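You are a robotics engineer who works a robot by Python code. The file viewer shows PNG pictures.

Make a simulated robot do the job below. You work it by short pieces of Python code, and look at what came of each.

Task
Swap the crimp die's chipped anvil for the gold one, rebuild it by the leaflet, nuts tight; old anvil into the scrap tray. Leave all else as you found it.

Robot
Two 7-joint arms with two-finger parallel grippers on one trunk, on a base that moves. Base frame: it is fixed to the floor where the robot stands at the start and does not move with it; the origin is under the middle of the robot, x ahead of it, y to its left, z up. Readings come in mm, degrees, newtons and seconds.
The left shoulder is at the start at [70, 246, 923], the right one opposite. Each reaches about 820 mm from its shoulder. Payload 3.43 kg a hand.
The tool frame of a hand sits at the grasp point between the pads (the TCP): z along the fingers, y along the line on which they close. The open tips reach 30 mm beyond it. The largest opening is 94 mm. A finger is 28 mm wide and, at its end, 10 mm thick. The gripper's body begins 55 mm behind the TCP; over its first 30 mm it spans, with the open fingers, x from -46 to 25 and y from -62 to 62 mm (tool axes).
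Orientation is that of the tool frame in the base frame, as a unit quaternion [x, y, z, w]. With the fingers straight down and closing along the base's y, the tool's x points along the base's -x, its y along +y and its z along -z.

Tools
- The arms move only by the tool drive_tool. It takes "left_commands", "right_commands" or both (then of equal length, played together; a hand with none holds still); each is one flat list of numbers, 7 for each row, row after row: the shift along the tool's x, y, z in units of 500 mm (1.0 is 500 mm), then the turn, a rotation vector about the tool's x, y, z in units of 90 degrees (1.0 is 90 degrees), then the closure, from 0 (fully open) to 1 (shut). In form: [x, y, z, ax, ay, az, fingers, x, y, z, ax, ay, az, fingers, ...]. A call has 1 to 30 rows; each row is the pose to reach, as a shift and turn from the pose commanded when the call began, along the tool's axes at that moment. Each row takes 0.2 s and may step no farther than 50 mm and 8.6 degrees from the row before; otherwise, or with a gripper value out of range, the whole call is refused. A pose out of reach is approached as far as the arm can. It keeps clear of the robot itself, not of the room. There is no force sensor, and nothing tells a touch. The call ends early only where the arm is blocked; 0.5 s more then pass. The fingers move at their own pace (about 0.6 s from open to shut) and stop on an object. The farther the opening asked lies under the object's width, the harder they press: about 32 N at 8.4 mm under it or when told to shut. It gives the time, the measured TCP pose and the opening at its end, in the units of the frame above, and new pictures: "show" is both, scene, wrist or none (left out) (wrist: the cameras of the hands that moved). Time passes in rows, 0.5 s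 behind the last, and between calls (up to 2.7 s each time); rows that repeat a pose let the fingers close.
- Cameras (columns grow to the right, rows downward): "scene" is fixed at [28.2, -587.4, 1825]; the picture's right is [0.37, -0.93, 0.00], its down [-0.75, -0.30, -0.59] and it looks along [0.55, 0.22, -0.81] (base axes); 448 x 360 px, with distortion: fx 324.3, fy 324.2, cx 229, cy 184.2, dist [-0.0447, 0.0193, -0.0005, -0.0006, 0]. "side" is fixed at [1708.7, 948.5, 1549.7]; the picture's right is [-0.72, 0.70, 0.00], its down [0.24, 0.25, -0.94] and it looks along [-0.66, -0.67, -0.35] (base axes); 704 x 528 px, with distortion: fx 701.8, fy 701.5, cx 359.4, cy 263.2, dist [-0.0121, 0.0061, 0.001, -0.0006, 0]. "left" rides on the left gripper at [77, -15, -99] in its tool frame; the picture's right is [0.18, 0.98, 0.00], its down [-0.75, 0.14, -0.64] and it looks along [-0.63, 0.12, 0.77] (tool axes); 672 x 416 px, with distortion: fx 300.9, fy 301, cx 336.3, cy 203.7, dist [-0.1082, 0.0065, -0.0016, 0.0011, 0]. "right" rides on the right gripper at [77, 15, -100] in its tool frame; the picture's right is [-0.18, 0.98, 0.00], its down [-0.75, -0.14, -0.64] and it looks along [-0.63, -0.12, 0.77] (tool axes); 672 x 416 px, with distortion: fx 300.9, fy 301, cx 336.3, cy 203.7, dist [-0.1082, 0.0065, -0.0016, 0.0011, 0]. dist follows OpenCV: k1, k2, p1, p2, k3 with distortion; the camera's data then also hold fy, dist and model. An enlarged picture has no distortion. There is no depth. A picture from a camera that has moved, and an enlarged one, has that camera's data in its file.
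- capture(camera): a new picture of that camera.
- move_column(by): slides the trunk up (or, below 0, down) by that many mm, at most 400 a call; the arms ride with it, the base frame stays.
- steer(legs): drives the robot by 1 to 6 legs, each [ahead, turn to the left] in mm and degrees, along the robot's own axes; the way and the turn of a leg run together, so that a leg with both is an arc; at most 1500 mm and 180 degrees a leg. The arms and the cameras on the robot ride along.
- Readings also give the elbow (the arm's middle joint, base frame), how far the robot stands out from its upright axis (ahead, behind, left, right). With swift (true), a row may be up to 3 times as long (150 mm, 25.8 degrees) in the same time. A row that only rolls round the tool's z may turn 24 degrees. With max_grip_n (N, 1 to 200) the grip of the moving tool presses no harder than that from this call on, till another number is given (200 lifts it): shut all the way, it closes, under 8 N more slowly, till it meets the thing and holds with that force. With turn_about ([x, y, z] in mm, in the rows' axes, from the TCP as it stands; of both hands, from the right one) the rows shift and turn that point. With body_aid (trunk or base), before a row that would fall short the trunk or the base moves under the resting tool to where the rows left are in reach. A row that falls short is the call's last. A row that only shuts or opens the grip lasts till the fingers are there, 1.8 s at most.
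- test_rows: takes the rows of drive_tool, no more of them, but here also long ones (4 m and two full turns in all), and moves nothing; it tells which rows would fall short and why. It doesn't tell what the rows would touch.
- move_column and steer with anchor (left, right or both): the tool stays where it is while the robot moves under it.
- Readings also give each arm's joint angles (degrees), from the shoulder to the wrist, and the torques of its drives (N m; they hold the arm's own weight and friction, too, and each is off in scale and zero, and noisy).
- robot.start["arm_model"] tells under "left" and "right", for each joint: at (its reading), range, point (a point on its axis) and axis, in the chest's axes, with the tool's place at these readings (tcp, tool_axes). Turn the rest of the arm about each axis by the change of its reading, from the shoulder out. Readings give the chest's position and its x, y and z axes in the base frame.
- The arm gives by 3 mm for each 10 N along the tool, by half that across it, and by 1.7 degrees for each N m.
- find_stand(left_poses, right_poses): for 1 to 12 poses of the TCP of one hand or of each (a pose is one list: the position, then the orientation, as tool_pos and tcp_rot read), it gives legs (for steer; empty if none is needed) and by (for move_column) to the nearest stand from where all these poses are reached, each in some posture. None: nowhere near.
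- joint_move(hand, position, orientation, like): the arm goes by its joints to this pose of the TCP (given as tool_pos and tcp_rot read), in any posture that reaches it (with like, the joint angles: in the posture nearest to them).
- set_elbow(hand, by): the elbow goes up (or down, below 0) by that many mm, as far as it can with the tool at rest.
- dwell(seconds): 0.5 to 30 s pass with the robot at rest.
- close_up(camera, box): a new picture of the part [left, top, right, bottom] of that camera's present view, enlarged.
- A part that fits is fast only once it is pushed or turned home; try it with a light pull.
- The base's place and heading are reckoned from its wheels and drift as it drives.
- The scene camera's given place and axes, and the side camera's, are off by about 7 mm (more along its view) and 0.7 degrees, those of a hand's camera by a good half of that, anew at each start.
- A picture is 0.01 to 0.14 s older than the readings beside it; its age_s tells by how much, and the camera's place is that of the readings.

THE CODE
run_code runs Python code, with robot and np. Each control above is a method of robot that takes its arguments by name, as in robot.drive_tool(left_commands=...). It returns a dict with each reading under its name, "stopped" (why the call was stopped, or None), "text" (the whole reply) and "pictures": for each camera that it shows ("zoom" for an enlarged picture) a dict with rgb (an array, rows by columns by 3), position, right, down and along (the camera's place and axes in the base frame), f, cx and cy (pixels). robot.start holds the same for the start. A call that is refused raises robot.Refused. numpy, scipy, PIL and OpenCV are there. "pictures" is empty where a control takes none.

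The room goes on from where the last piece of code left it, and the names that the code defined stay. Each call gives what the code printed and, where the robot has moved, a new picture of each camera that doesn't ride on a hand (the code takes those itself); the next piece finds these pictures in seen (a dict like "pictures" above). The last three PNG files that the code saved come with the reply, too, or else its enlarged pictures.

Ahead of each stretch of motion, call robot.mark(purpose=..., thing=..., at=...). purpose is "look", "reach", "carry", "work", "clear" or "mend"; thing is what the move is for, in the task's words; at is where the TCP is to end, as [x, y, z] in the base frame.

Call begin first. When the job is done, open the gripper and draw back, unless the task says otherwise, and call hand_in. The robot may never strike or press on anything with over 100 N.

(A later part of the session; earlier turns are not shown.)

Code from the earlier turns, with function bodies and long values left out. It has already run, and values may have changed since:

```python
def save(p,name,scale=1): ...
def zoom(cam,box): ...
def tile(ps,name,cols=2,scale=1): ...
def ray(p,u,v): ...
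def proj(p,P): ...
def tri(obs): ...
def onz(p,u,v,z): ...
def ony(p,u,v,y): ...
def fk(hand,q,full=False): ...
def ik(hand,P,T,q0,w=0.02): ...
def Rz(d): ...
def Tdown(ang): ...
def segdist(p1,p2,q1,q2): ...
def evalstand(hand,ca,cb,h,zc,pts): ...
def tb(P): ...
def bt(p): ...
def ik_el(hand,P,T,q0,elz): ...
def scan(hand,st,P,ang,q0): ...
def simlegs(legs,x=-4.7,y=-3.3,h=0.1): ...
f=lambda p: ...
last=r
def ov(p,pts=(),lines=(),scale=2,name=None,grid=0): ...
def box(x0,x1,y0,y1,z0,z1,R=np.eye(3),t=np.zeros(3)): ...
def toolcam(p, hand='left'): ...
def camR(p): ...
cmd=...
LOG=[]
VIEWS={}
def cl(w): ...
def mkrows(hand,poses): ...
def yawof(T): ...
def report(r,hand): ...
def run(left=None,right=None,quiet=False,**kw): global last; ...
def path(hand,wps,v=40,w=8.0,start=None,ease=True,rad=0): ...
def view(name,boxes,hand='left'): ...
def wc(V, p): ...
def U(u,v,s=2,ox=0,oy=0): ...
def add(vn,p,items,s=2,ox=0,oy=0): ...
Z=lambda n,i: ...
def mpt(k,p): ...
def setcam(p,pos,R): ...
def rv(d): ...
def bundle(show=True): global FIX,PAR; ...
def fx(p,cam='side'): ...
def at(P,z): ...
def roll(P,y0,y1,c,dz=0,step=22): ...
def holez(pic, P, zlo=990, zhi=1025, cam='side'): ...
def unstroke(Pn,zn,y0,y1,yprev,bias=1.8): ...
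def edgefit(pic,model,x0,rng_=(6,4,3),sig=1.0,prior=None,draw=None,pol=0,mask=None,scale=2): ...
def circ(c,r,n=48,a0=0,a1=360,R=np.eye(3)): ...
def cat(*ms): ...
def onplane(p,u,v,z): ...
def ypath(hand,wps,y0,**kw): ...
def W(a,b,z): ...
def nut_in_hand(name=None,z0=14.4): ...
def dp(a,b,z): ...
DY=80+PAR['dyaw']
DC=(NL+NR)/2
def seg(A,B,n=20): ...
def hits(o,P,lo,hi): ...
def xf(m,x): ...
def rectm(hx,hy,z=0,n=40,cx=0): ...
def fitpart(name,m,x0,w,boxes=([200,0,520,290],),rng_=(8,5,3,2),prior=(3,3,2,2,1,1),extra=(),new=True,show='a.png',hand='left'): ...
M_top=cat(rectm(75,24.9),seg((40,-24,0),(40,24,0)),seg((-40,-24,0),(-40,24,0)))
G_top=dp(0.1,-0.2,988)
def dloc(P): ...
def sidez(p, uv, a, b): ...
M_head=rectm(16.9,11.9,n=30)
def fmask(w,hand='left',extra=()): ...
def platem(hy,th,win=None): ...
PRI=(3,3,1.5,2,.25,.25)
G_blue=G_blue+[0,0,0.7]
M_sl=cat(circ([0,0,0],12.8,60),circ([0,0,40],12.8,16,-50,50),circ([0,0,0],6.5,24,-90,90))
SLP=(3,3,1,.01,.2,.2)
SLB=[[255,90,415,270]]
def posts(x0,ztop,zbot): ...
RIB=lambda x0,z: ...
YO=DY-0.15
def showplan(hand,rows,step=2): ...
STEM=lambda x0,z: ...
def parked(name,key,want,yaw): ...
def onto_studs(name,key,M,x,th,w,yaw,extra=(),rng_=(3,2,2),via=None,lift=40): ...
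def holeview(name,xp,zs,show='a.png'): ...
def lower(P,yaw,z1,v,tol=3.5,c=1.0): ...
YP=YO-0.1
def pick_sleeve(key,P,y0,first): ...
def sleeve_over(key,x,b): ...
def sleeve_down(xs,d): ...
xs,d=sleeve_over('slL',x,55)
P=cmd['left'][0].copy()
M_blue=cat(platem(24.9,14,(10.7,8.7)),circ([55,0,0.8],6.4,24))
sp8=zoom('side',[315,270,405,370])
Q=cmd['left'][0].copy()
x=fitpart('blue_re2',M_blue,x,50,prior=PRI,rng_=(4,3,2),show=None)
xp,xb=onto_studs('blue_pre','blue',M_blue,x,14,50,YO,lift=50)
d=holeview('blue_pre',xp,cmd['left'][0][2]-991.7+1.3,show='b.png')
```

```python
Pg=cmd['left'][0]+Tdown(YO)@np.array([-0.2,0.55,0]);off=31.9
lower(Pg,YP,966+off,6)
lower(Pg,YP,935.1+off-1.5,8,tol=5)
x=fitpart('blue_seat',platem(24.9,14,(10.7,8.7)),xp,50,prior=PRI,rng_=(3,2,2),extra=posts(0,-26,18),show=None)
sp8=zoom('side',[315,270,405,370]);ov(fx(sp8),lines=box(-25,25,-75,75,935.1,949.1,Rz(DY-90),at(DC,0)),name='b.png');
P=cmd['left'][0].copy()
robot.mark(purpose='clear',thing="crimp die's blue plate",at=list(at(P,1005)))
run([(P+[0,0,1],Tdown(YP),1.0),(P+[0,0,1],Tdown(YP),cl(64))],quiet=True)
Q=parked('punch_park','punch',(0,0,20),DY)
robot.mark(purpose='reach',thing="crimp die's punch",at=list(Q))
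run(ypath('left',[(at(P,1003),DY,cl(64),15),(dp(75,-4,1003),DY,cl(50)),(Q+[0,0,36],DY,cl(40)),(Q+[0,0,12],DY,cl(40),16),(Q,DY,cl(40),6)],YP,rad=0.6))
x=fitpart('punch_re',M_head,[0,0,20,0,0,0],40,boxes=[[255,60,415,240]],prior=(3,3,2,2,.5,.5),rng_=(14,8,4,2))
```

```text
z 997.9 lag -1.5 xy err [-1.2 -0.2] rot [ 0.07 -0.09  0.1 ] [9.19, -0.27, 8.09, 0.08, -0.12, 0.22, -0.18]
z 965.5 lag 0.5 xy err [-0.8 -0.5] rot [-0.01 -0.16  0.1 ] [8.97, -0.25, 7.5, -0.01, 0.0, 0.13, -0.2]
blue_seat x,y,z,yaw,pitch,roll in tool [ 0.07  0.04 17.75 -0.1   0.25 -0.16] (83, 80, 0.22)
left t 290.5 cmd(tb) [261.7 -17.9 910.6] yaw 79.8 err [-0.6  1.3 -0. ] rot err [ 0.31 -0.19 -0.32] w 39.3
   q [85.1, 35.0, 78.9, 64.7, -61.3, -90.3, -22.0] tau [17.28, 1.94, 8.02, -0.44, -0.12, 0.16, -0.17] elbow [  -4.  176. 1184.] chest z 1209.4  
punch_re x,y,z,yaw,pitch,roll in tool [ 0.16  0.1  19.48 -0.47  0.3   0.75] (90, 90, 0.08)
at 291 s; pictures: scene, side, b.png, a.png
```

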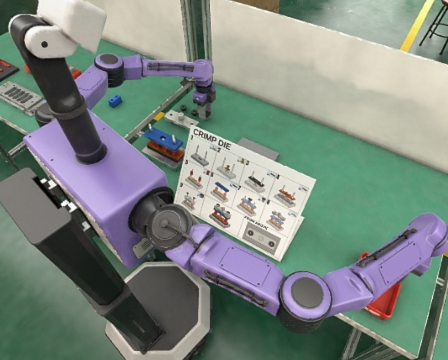

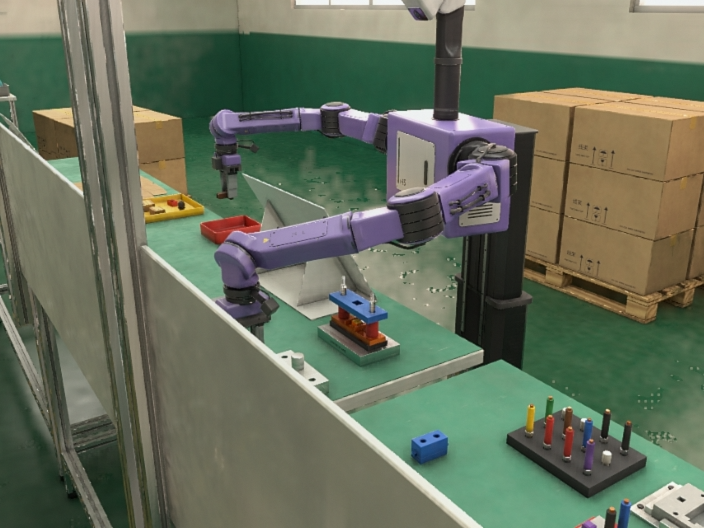

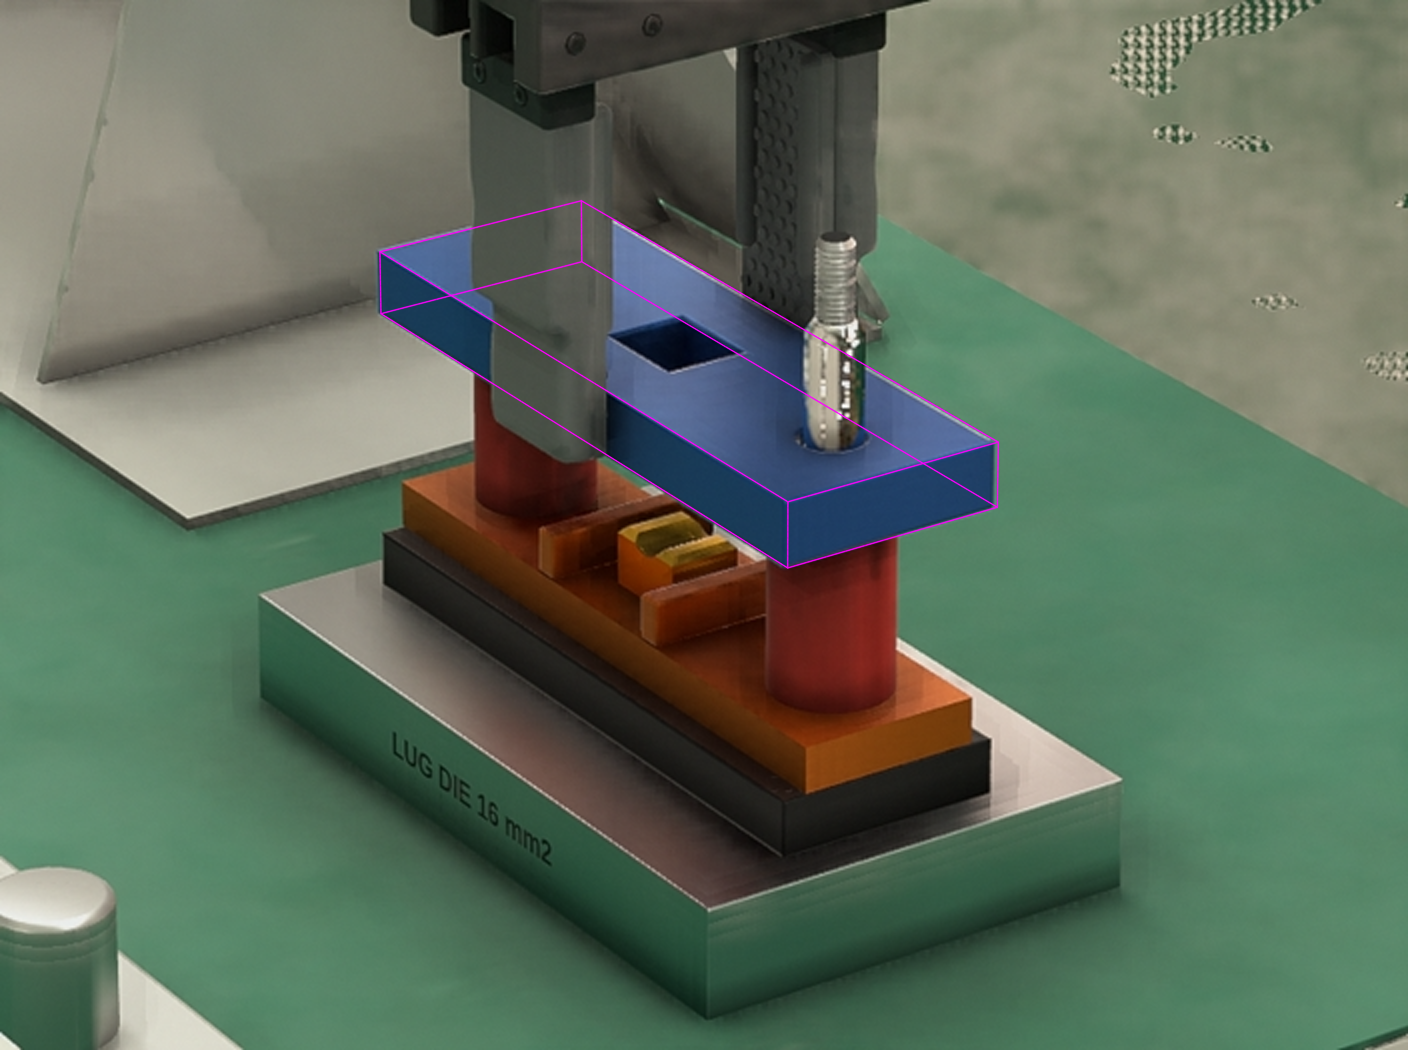

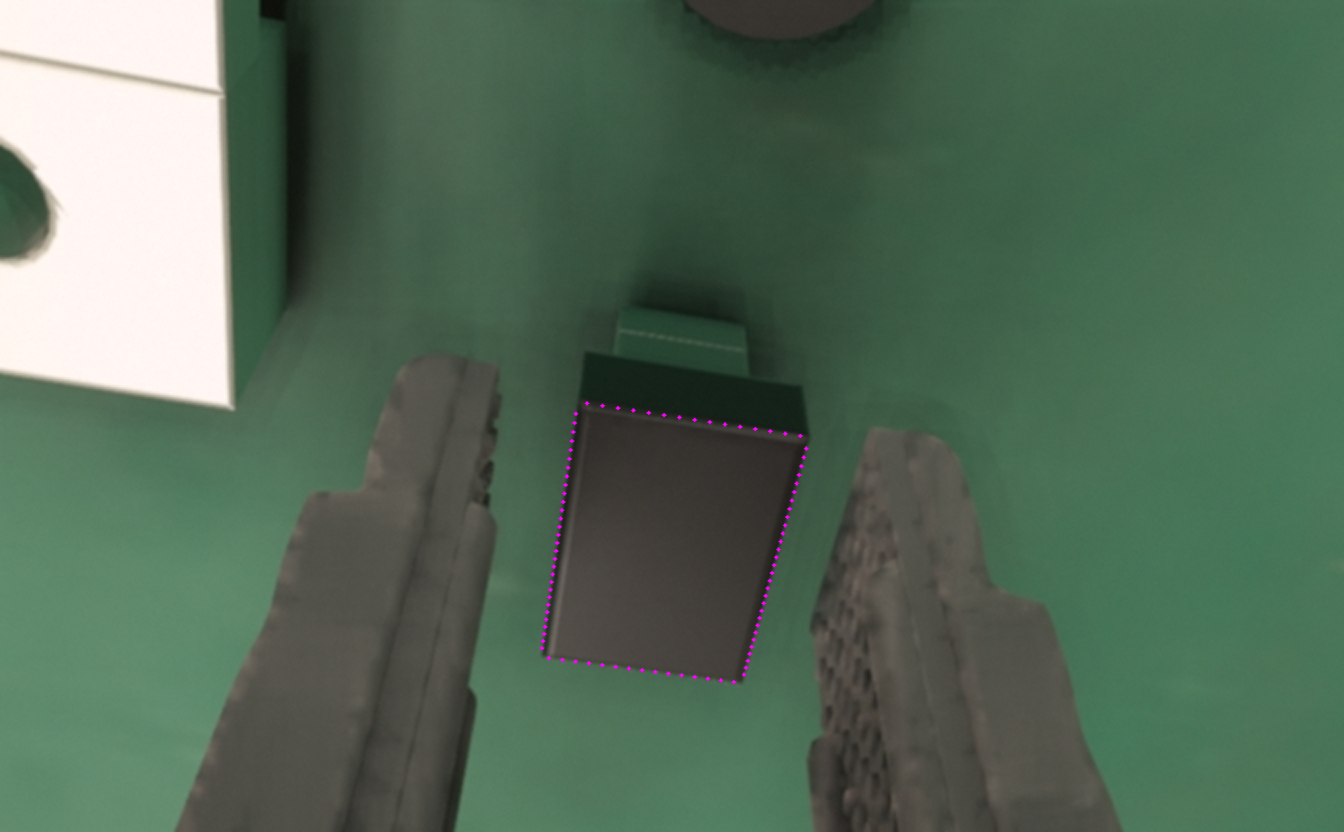

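```python
P=cmd['left'][0].copy()
run([(P,Tdown(DY),1.0)],quiet=True)
x=fitpart('punch_re2',M_head,[0,0,19.6,0,0,0],24,boxes=[[255,60,415,240]],prior=(3,3,.7,2,.5,.5),show=None)
G=dp(0.3,-0.5,1015)
robot.mark(purpose='carry',thing="crimp die's punch",at=list(at(G,981)))
run(ypath('left',[(P+[0,0,10],DY,1,8),(P+[0,0,50],DY,1,25),(dp(65,-3,1026),YO,1),(G+[0,0,9],YO,1,28),(G,YO,1,6)],DY,rad=0.55))
xq=fitpart('punch_pre',M_head,x,24,boxes=[[255,60,415,240],[200,0,520,290]],prior=(3,3,.7,2,.5,.5),show='b.png')
V=VIEWS['punch_pre'];V['z']=V['z'][::-1]
xb=fitpart('punch_pre',platem(24.9,14),[0,0,66,0,0,0],24,prior=PRI,new=False,rng_=(6,3,2),extra=posts(0,22,66)+[((-18,-13,19),(18,13,63))])
p=toolcam(V['z'][1]);sp9=zoom('side',[325,268,395,323]);save(sp9,'c.png',1.6)
```

```text
punch_re2 x,y,z,yaw,pitch,roll in tool [-0.03  0.14 19.72 -0.8   0.1   0.01] (29, 26, 0.24)
left t 294.2 cmd(tb) [   7.6   -0.5 1015. ] yaw 79.6 err [-1.2 -0.1 -0.1] rot err [-0.01 -0.16 -0.17] w 23.4
   q [104.0, 69.2, 75.0, 134.7, -55.8, -102.8, 18.2] tau [8.94, -0.03, 7.8, -0.37, -0.11, 0.19, -0.22] elbow [-105.  316. 1231.] chest z 1208.0  
punch_pre x,y,z,yaw,pitch,roll in tool [-0.23  0.23 19.86 -1.12  0.21 -0.03] (29, 29, 0.26)
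punch_pre x,y,z,yaw,pitch,roll in tool [-0.06 -0.66 66.53 -0.01  0.07  0.01] (59, 59, 0.01)
at 294 s; pictures: scene, side, b.png, a.png, c.png
```

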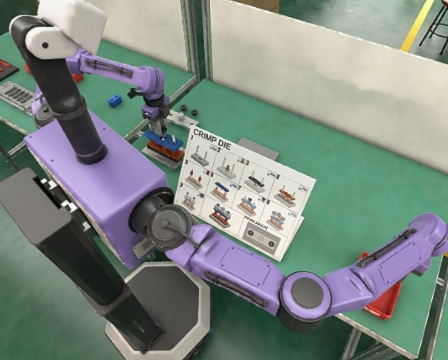

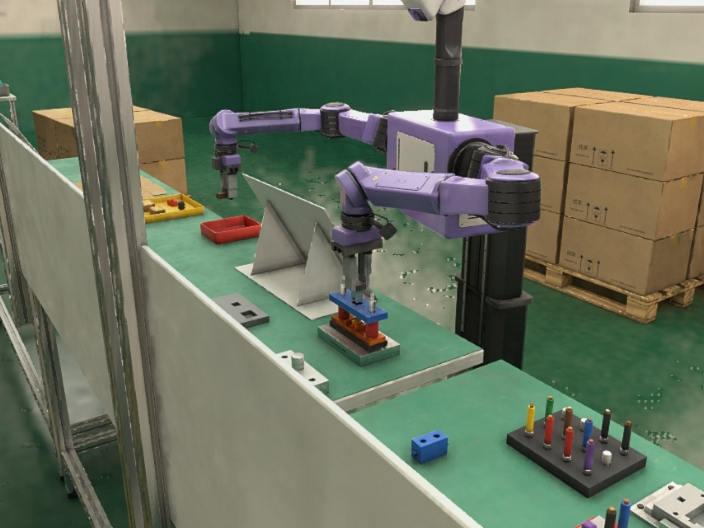

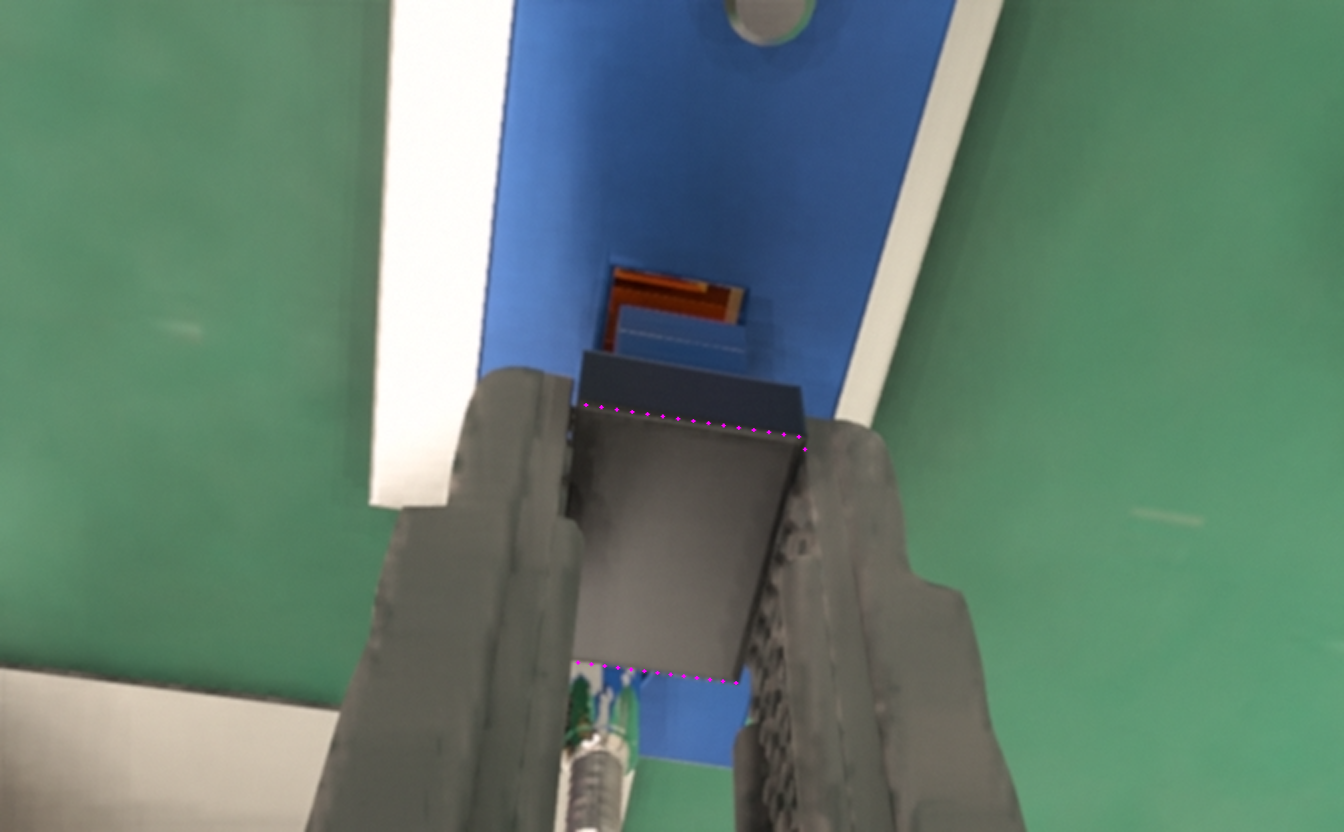

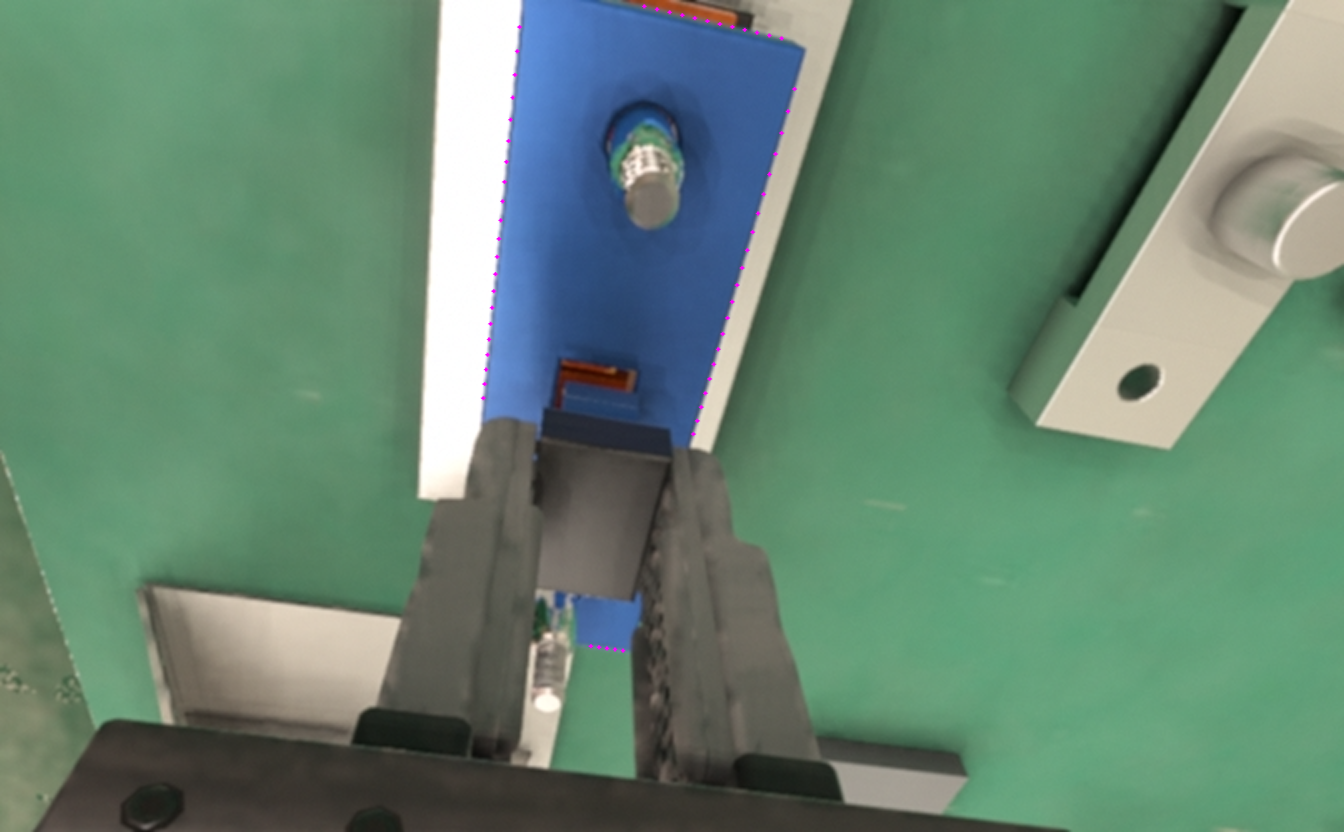

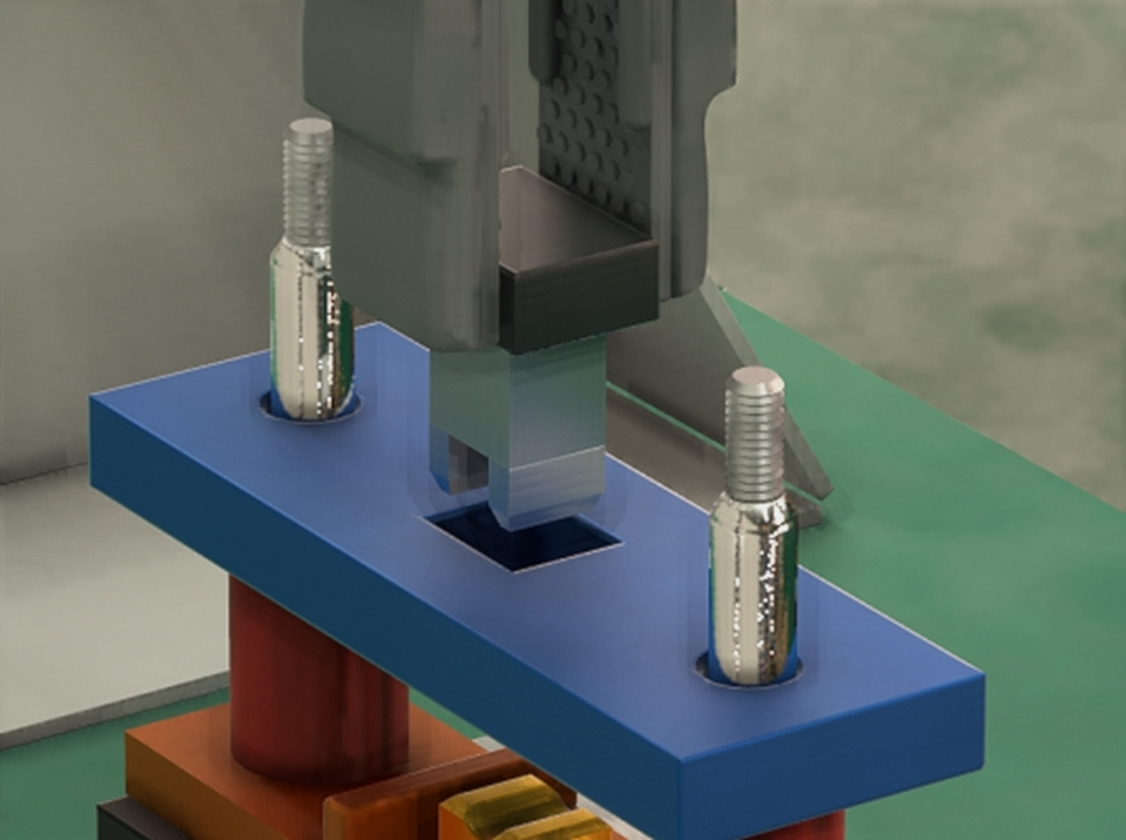

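```python
Pg=cmd['left'][0]+Tdown(YO)@np.array([0.1,-0.65,0])
run([(Pg,Tdown(YO),1.0)]+[(at(Pg,z),Tdown(YO),1.0) for z in (1012,1008,1004,1000)],quiet=True)
e=last['left_tool_pos'][2]-1000;print(e);assert e<3.5
lower(Pg,YO,980.2,6,tol=4)
P=cmd['left'][0].copy()
robot.mark(purpose='clear',thing="crimp die's punch",at=list(at(P,1005)))
run([(P,Tdown(YO),cl(40))],quiet=True)
x=fitpart('punch_seat',M_head,[0,0,19.6,0,0,0],40,boxes=[[255,60,415,240]],prior=(3,3,2,2,.5,.5),show=None)
Q=parked('top_park','top',(-0.5,0,12.3),DY)-[0,0,0.4]
robot.mark(purpose='reach',thing="crimp die's top plate",at=list(Q))
run(ypath('left',[(at(P,1008),DY,cl(44),15),(dp(75,8,1008),DY,cl(60)),(Q+[0,0,58],DY,cl(64)),(Q+[0,0,14],DY,cl(64),20),(Q,DY,cl(64),8)],YO,rad=0.6))
SH=[((-13,-13,-16),(13,13,12))]
x=fitpart('top_re',M_top,[-.5,0,12.3,0,0,0],64,extra=SH,prior=PRI)
sp8=zoom('side',[315,270,405,370]);ov(fx(sp8),lines=box(-12,12,-17,17,949.1,961.1,Rz(DY-90),at(DC,0)),name='b.png');
```

```text
0.2999999999999545
z 980.2 lag 0.2 xy err [0.1 0.1] rot [-0.09 -0.07 -0.17] [9.5, -0.09, 7.69, -0.03, -0.2, 0.25, -0.16]
punch_seat x,y,z,yaw,pitch,roll in tool [-0.42  0.38 19.13  0.37  0.41  1.5 ] (88, 81, 0.25)
left t 300.2 cmd(tb) [188.   57.8 888.8] yaw 79.8 err [-1.   1.4 -0.7] rot err [-0.07  0.09  0.09] w 63.7
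   q [85.9, 55.9, 74.8, 89.9, -67.9, -84.7, -18.9] tau [13.57, 1.35, 9.09, -0.51, -0.12, 0.16, -0.23] elbow [ -53.  270. 1187.] chest z 1208.2  
top_re x,y,z,yaw,pitch,roll in tool [-0.82 -1.69 13.06  0.37  0.12  1.06] (114, 113, 0.05)
at 300 s; pictures: scene, side, a.png, b.png
```

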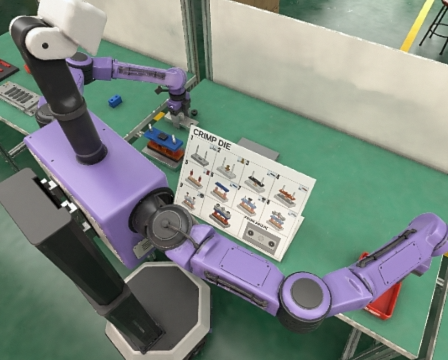

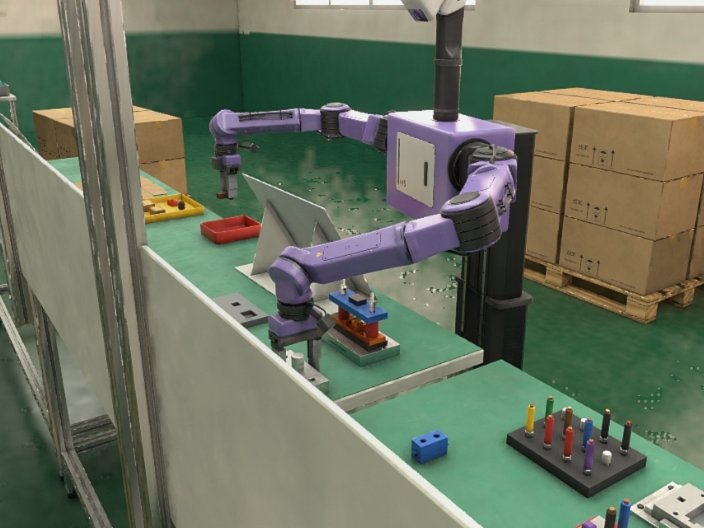

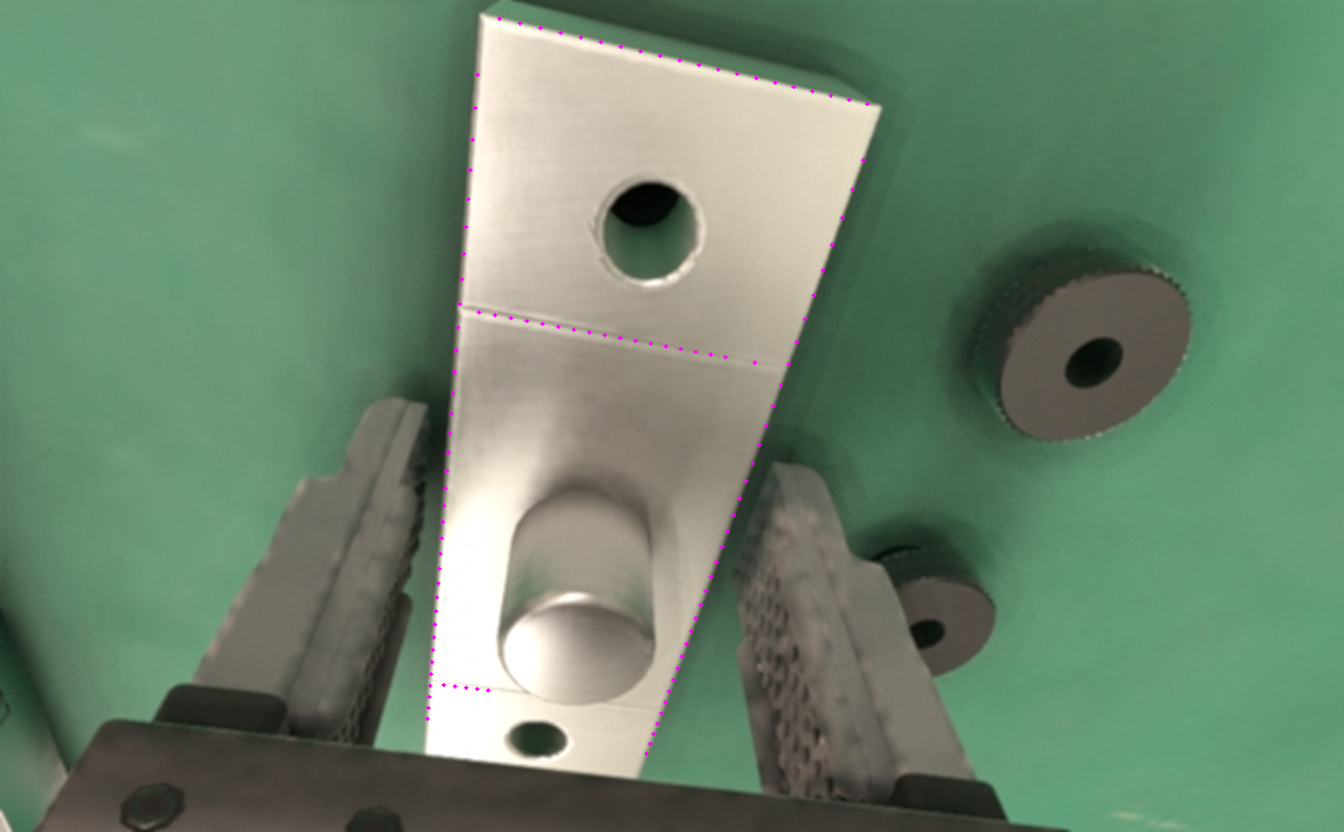

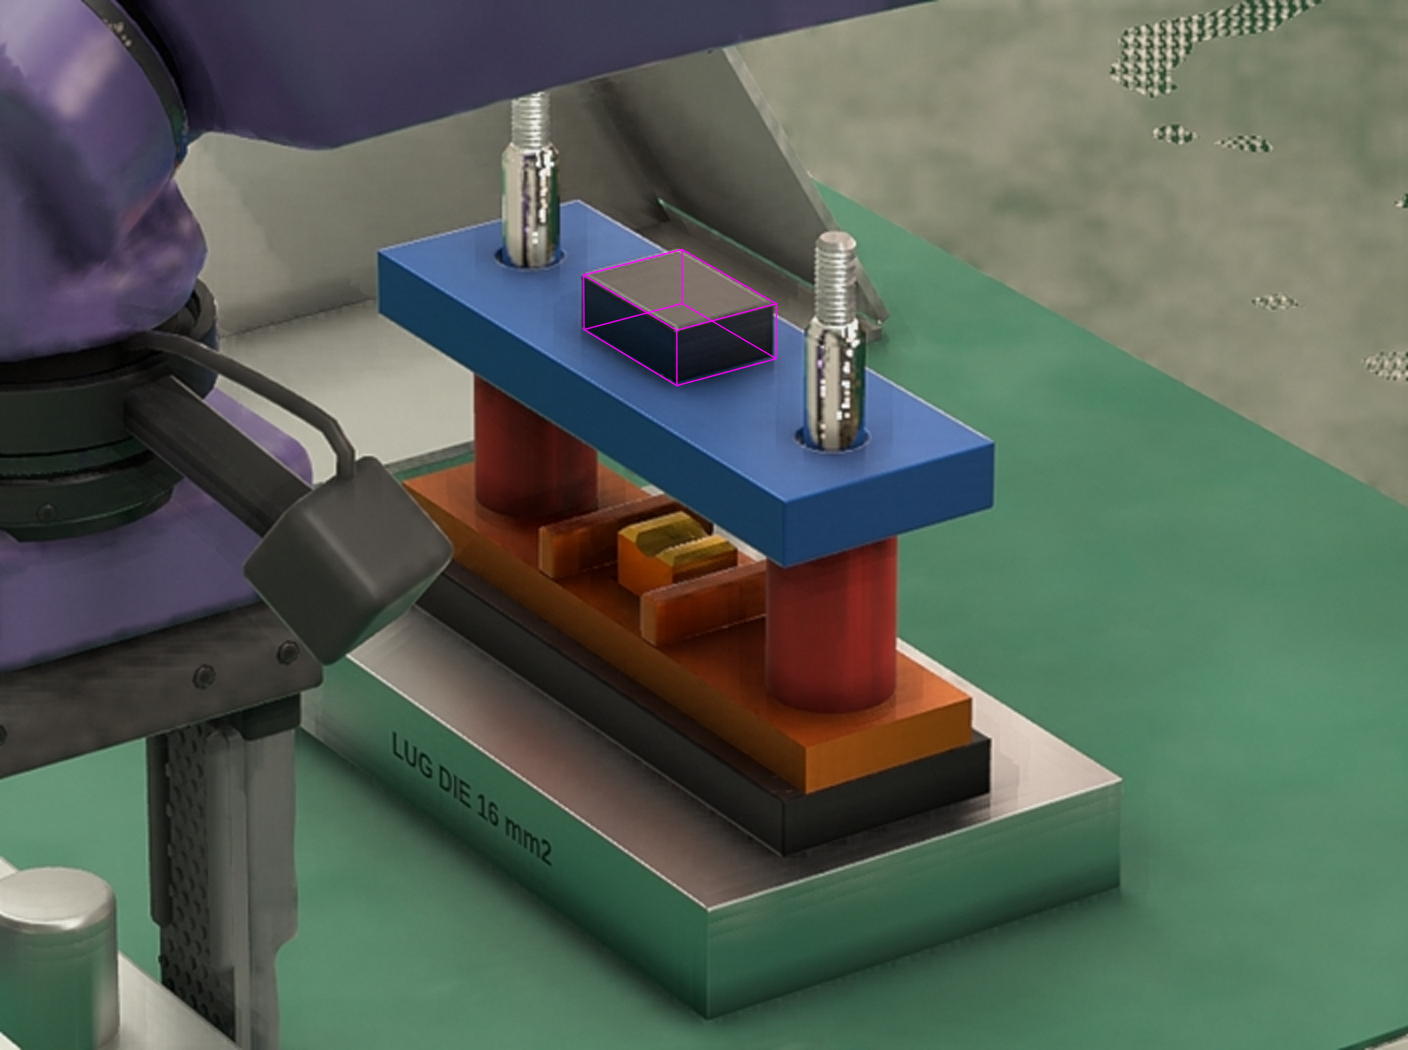

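```python
Q=cmd['left'][0]+Tdown(DY)@np.array([-0.3,-1.5,0.7])
run([(Q,Tdown(DY-0.15),cl(64)),(Q,Tdown(DY-0.15),1.0)],quiet=True)
x=fitpart('top_re2',M_top,[-.5,0,12.4,0,0,0],50,extra=SH,prior=PRI,rng_=(5,3,2),show=None)
robot.mark(purpose='carry',thing="crimp die's top plate",at=list(G_top))
xp,xb=onto_studs('top_pre','top',M_top,x,26,50,YO,extra=SH,lift=45)
d=holeview('top_pre',xp,cmd['left'][0][2]-991.7+1.3,show='b.png')
save(zoom('side',[315,250,405,320]),'c.png',1.6)
```

```text
top_re2 x,y,z,yaw,pitch,roll in tool [-0.69  0.09 12.61  0.24  0.14  1.1 ] (94, 93, 0.15)
left t 304.2 cmd(tb) [   7.3    0.4 1034.3] yaw 79.6 err [-2.   0.2 -0.6] rot err [ 0.07 -0.09 -0.  ] w 0.1
   q [108.9, 69.2, 74.0, 134.8, -51.2, -104.8, 19.0] tau [8.4, -0.13, 7.56, -1.19, -0.14, 0.22, -0.22] elbow [-106.  318. 1240.] chest z 1206.4  
top_pre x,y,z,yaw,pitch,roll in tool [ 0.02 -0.47 11.95 -0.37  0.15  1.1 ] (23, 23, 0.32)
top_pre x,y,z,yaw,pitch,roll in tool [ -0.69   0.14 161.2    0.12  -0.     0.  ] (31, 31, 0.01)
offset base-plate [-0.71  0.61  0.49]
hole [52.29  0.29  9.97] (5, 5, 0.18) stud [54.71  0.4   3.95] (32, 32, 0.22) offset [2.42 0.11]
at 304 s; pictures: scene, side, a.png, b.png, c.png
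```

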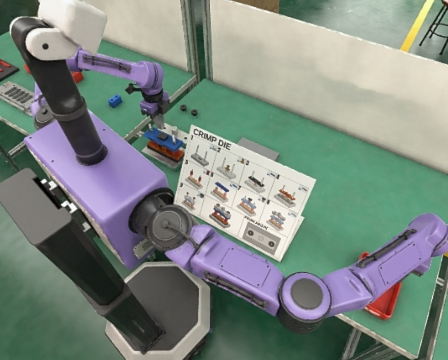

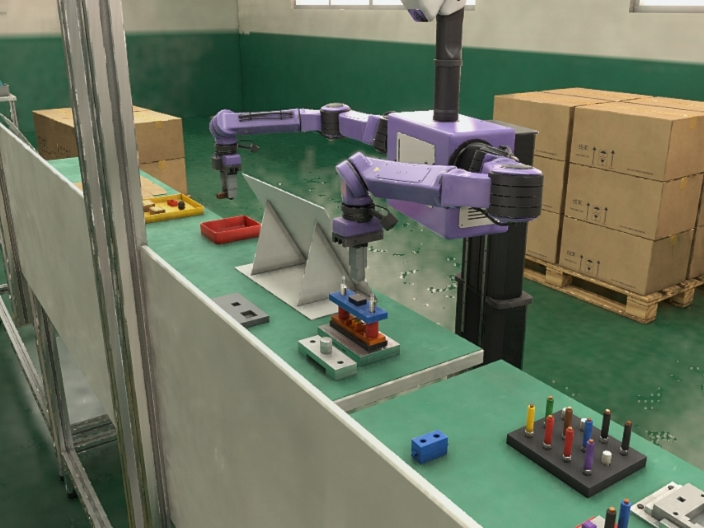

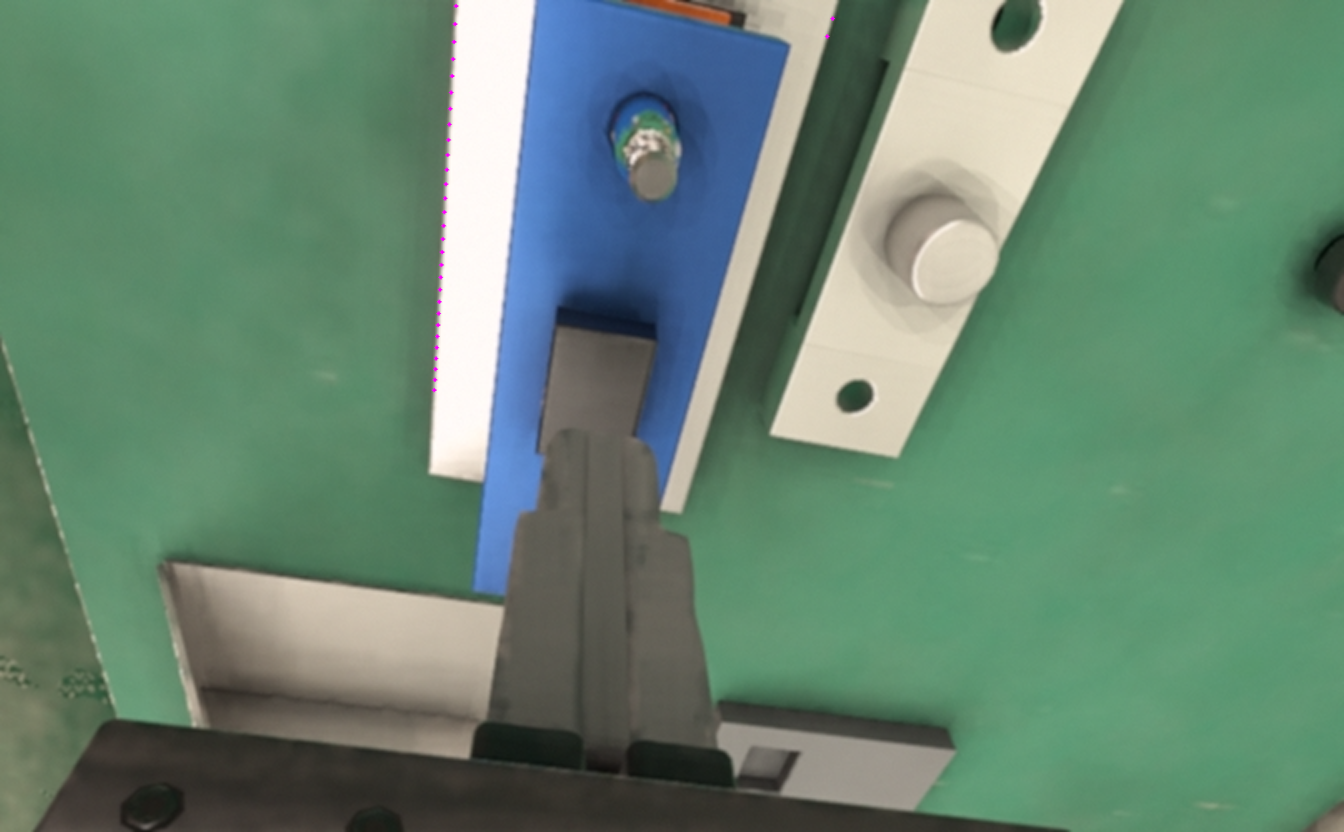

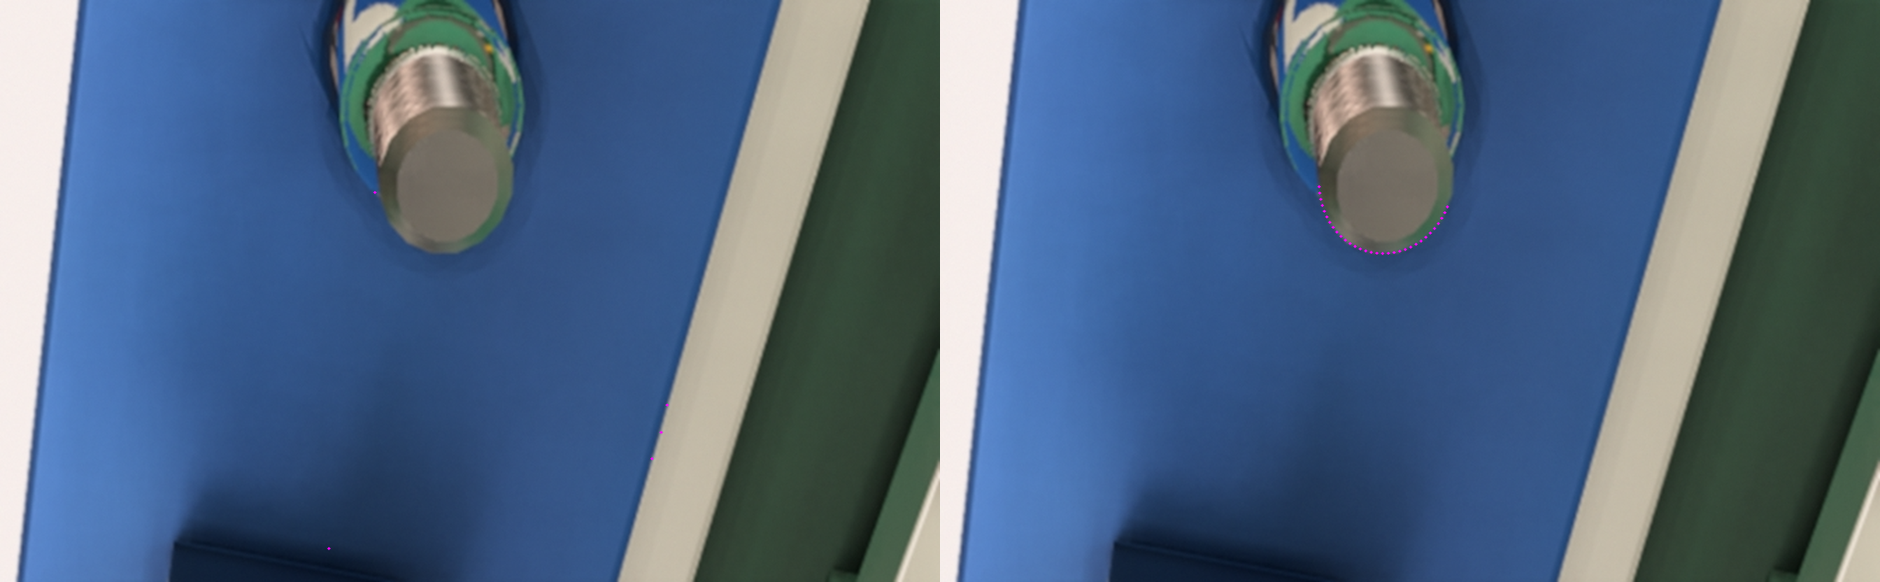

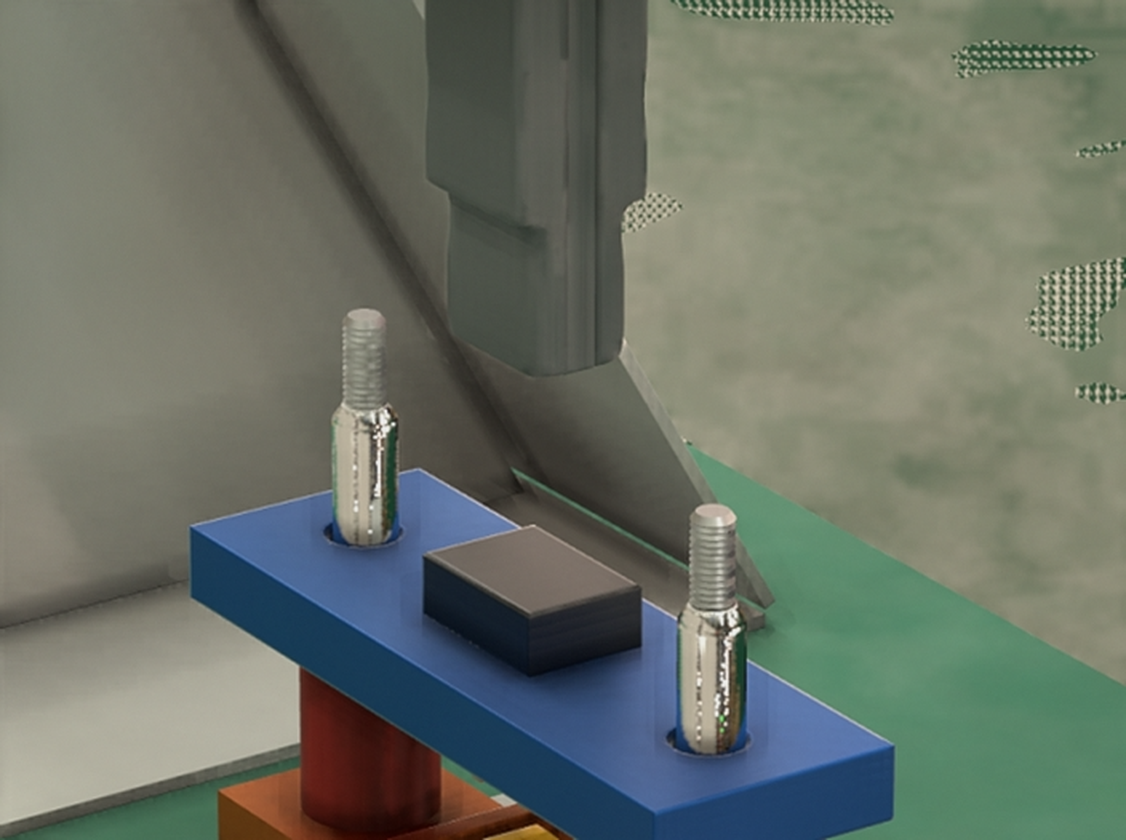

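```python
for h,P_,T_,r in LOG[-4:]: print(r['t'],tb(P_).round(1),r['left_width'],r['left_joint torques'],r['chest position'])
print(last['text'])
tile([Z('top_re2',0),Z('top_grip',0)],'a.png',2,1.4)
sp10=zoom('side',[285,280,415,390]);save(sp10,'b.png',2)
V=view('drop',[[330,0,560,200],[200,0,520,290]]);save(V['z'][0],'c.png',2)
```

```text
297.4 [  7.   -0.4 980.2] 40.3 [8.99, -0.37, 7.91, 0.07, -0.02, 0.24, -0.14] [325.3, -101.9, 1208.1]
300.2 [188.   57.8 888.8] 63.7 [13.57, 1.35, 9.09, -0.51, -0.12, 0.16, -0.23] [324.9, -102.5, 1208.2]
301.2 [186.5  57.5 888.1] 49.8 [12.86, 0.41, 8.91, 0.74, 0.33, 0.36, -0.14] [325.1, -102.3, 1208.2]
304.2 [   7.3    0.4 1034.3] 0.1 [8.4, -0.13, 7.56, -1.19, -0.14, 0.22, -0.22] [324.0, -103.0, 1206.4]
t: 304.2
left_tool_pos: [746.3, -37.4, 1033.7]
left_tcp_rot: [0.768, 0.64, 0.001, 0.0]
left_width: 0.1
left_joint angles: [108.9, 69.2, 74.0, 134.8, -51.2, -104.8, 19.0]
left_joint torques: [8.4, -0.13, 7.56, -1.19, -0.14, 0.22, -0.22]
left_elbow: [691.5, 294.5, 1240.5]
right_tool_pos: [495.2, -870.2, 1009.4]
right_tcp_rot: [0.088, 0.996, 0.001, 0.0]
right_width: 35.3
right_joint angles: [106.3, 83.4, 70.2, 68.2, -53.3, -106.0, 6.3]
right_joint torques: [10.51, -4.65, 8.53, -0.17, 0.0, 0.0, 0.01]
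right_elbow: [249.0, -642.7, 1215.9]
left joints allow a turn about the tool's z of: [200.0, -260.0]
trunk travel left (down, up): [-788.0, 52.0]
robot x, y, heading: [327.9, -103.8, -22.0]
stands out: [497.0, 272.0, 574.0, 705.0]
chest position: [324.0, -103.0, 1206.4]
chest axes: [[0.9275, -0.3738, -0.0002], [0.3738, 0.9275, 0.0004], [0.0, -0.0005, 1.0]]
at 304 s; pictures: a.png, b.png, c.png
```

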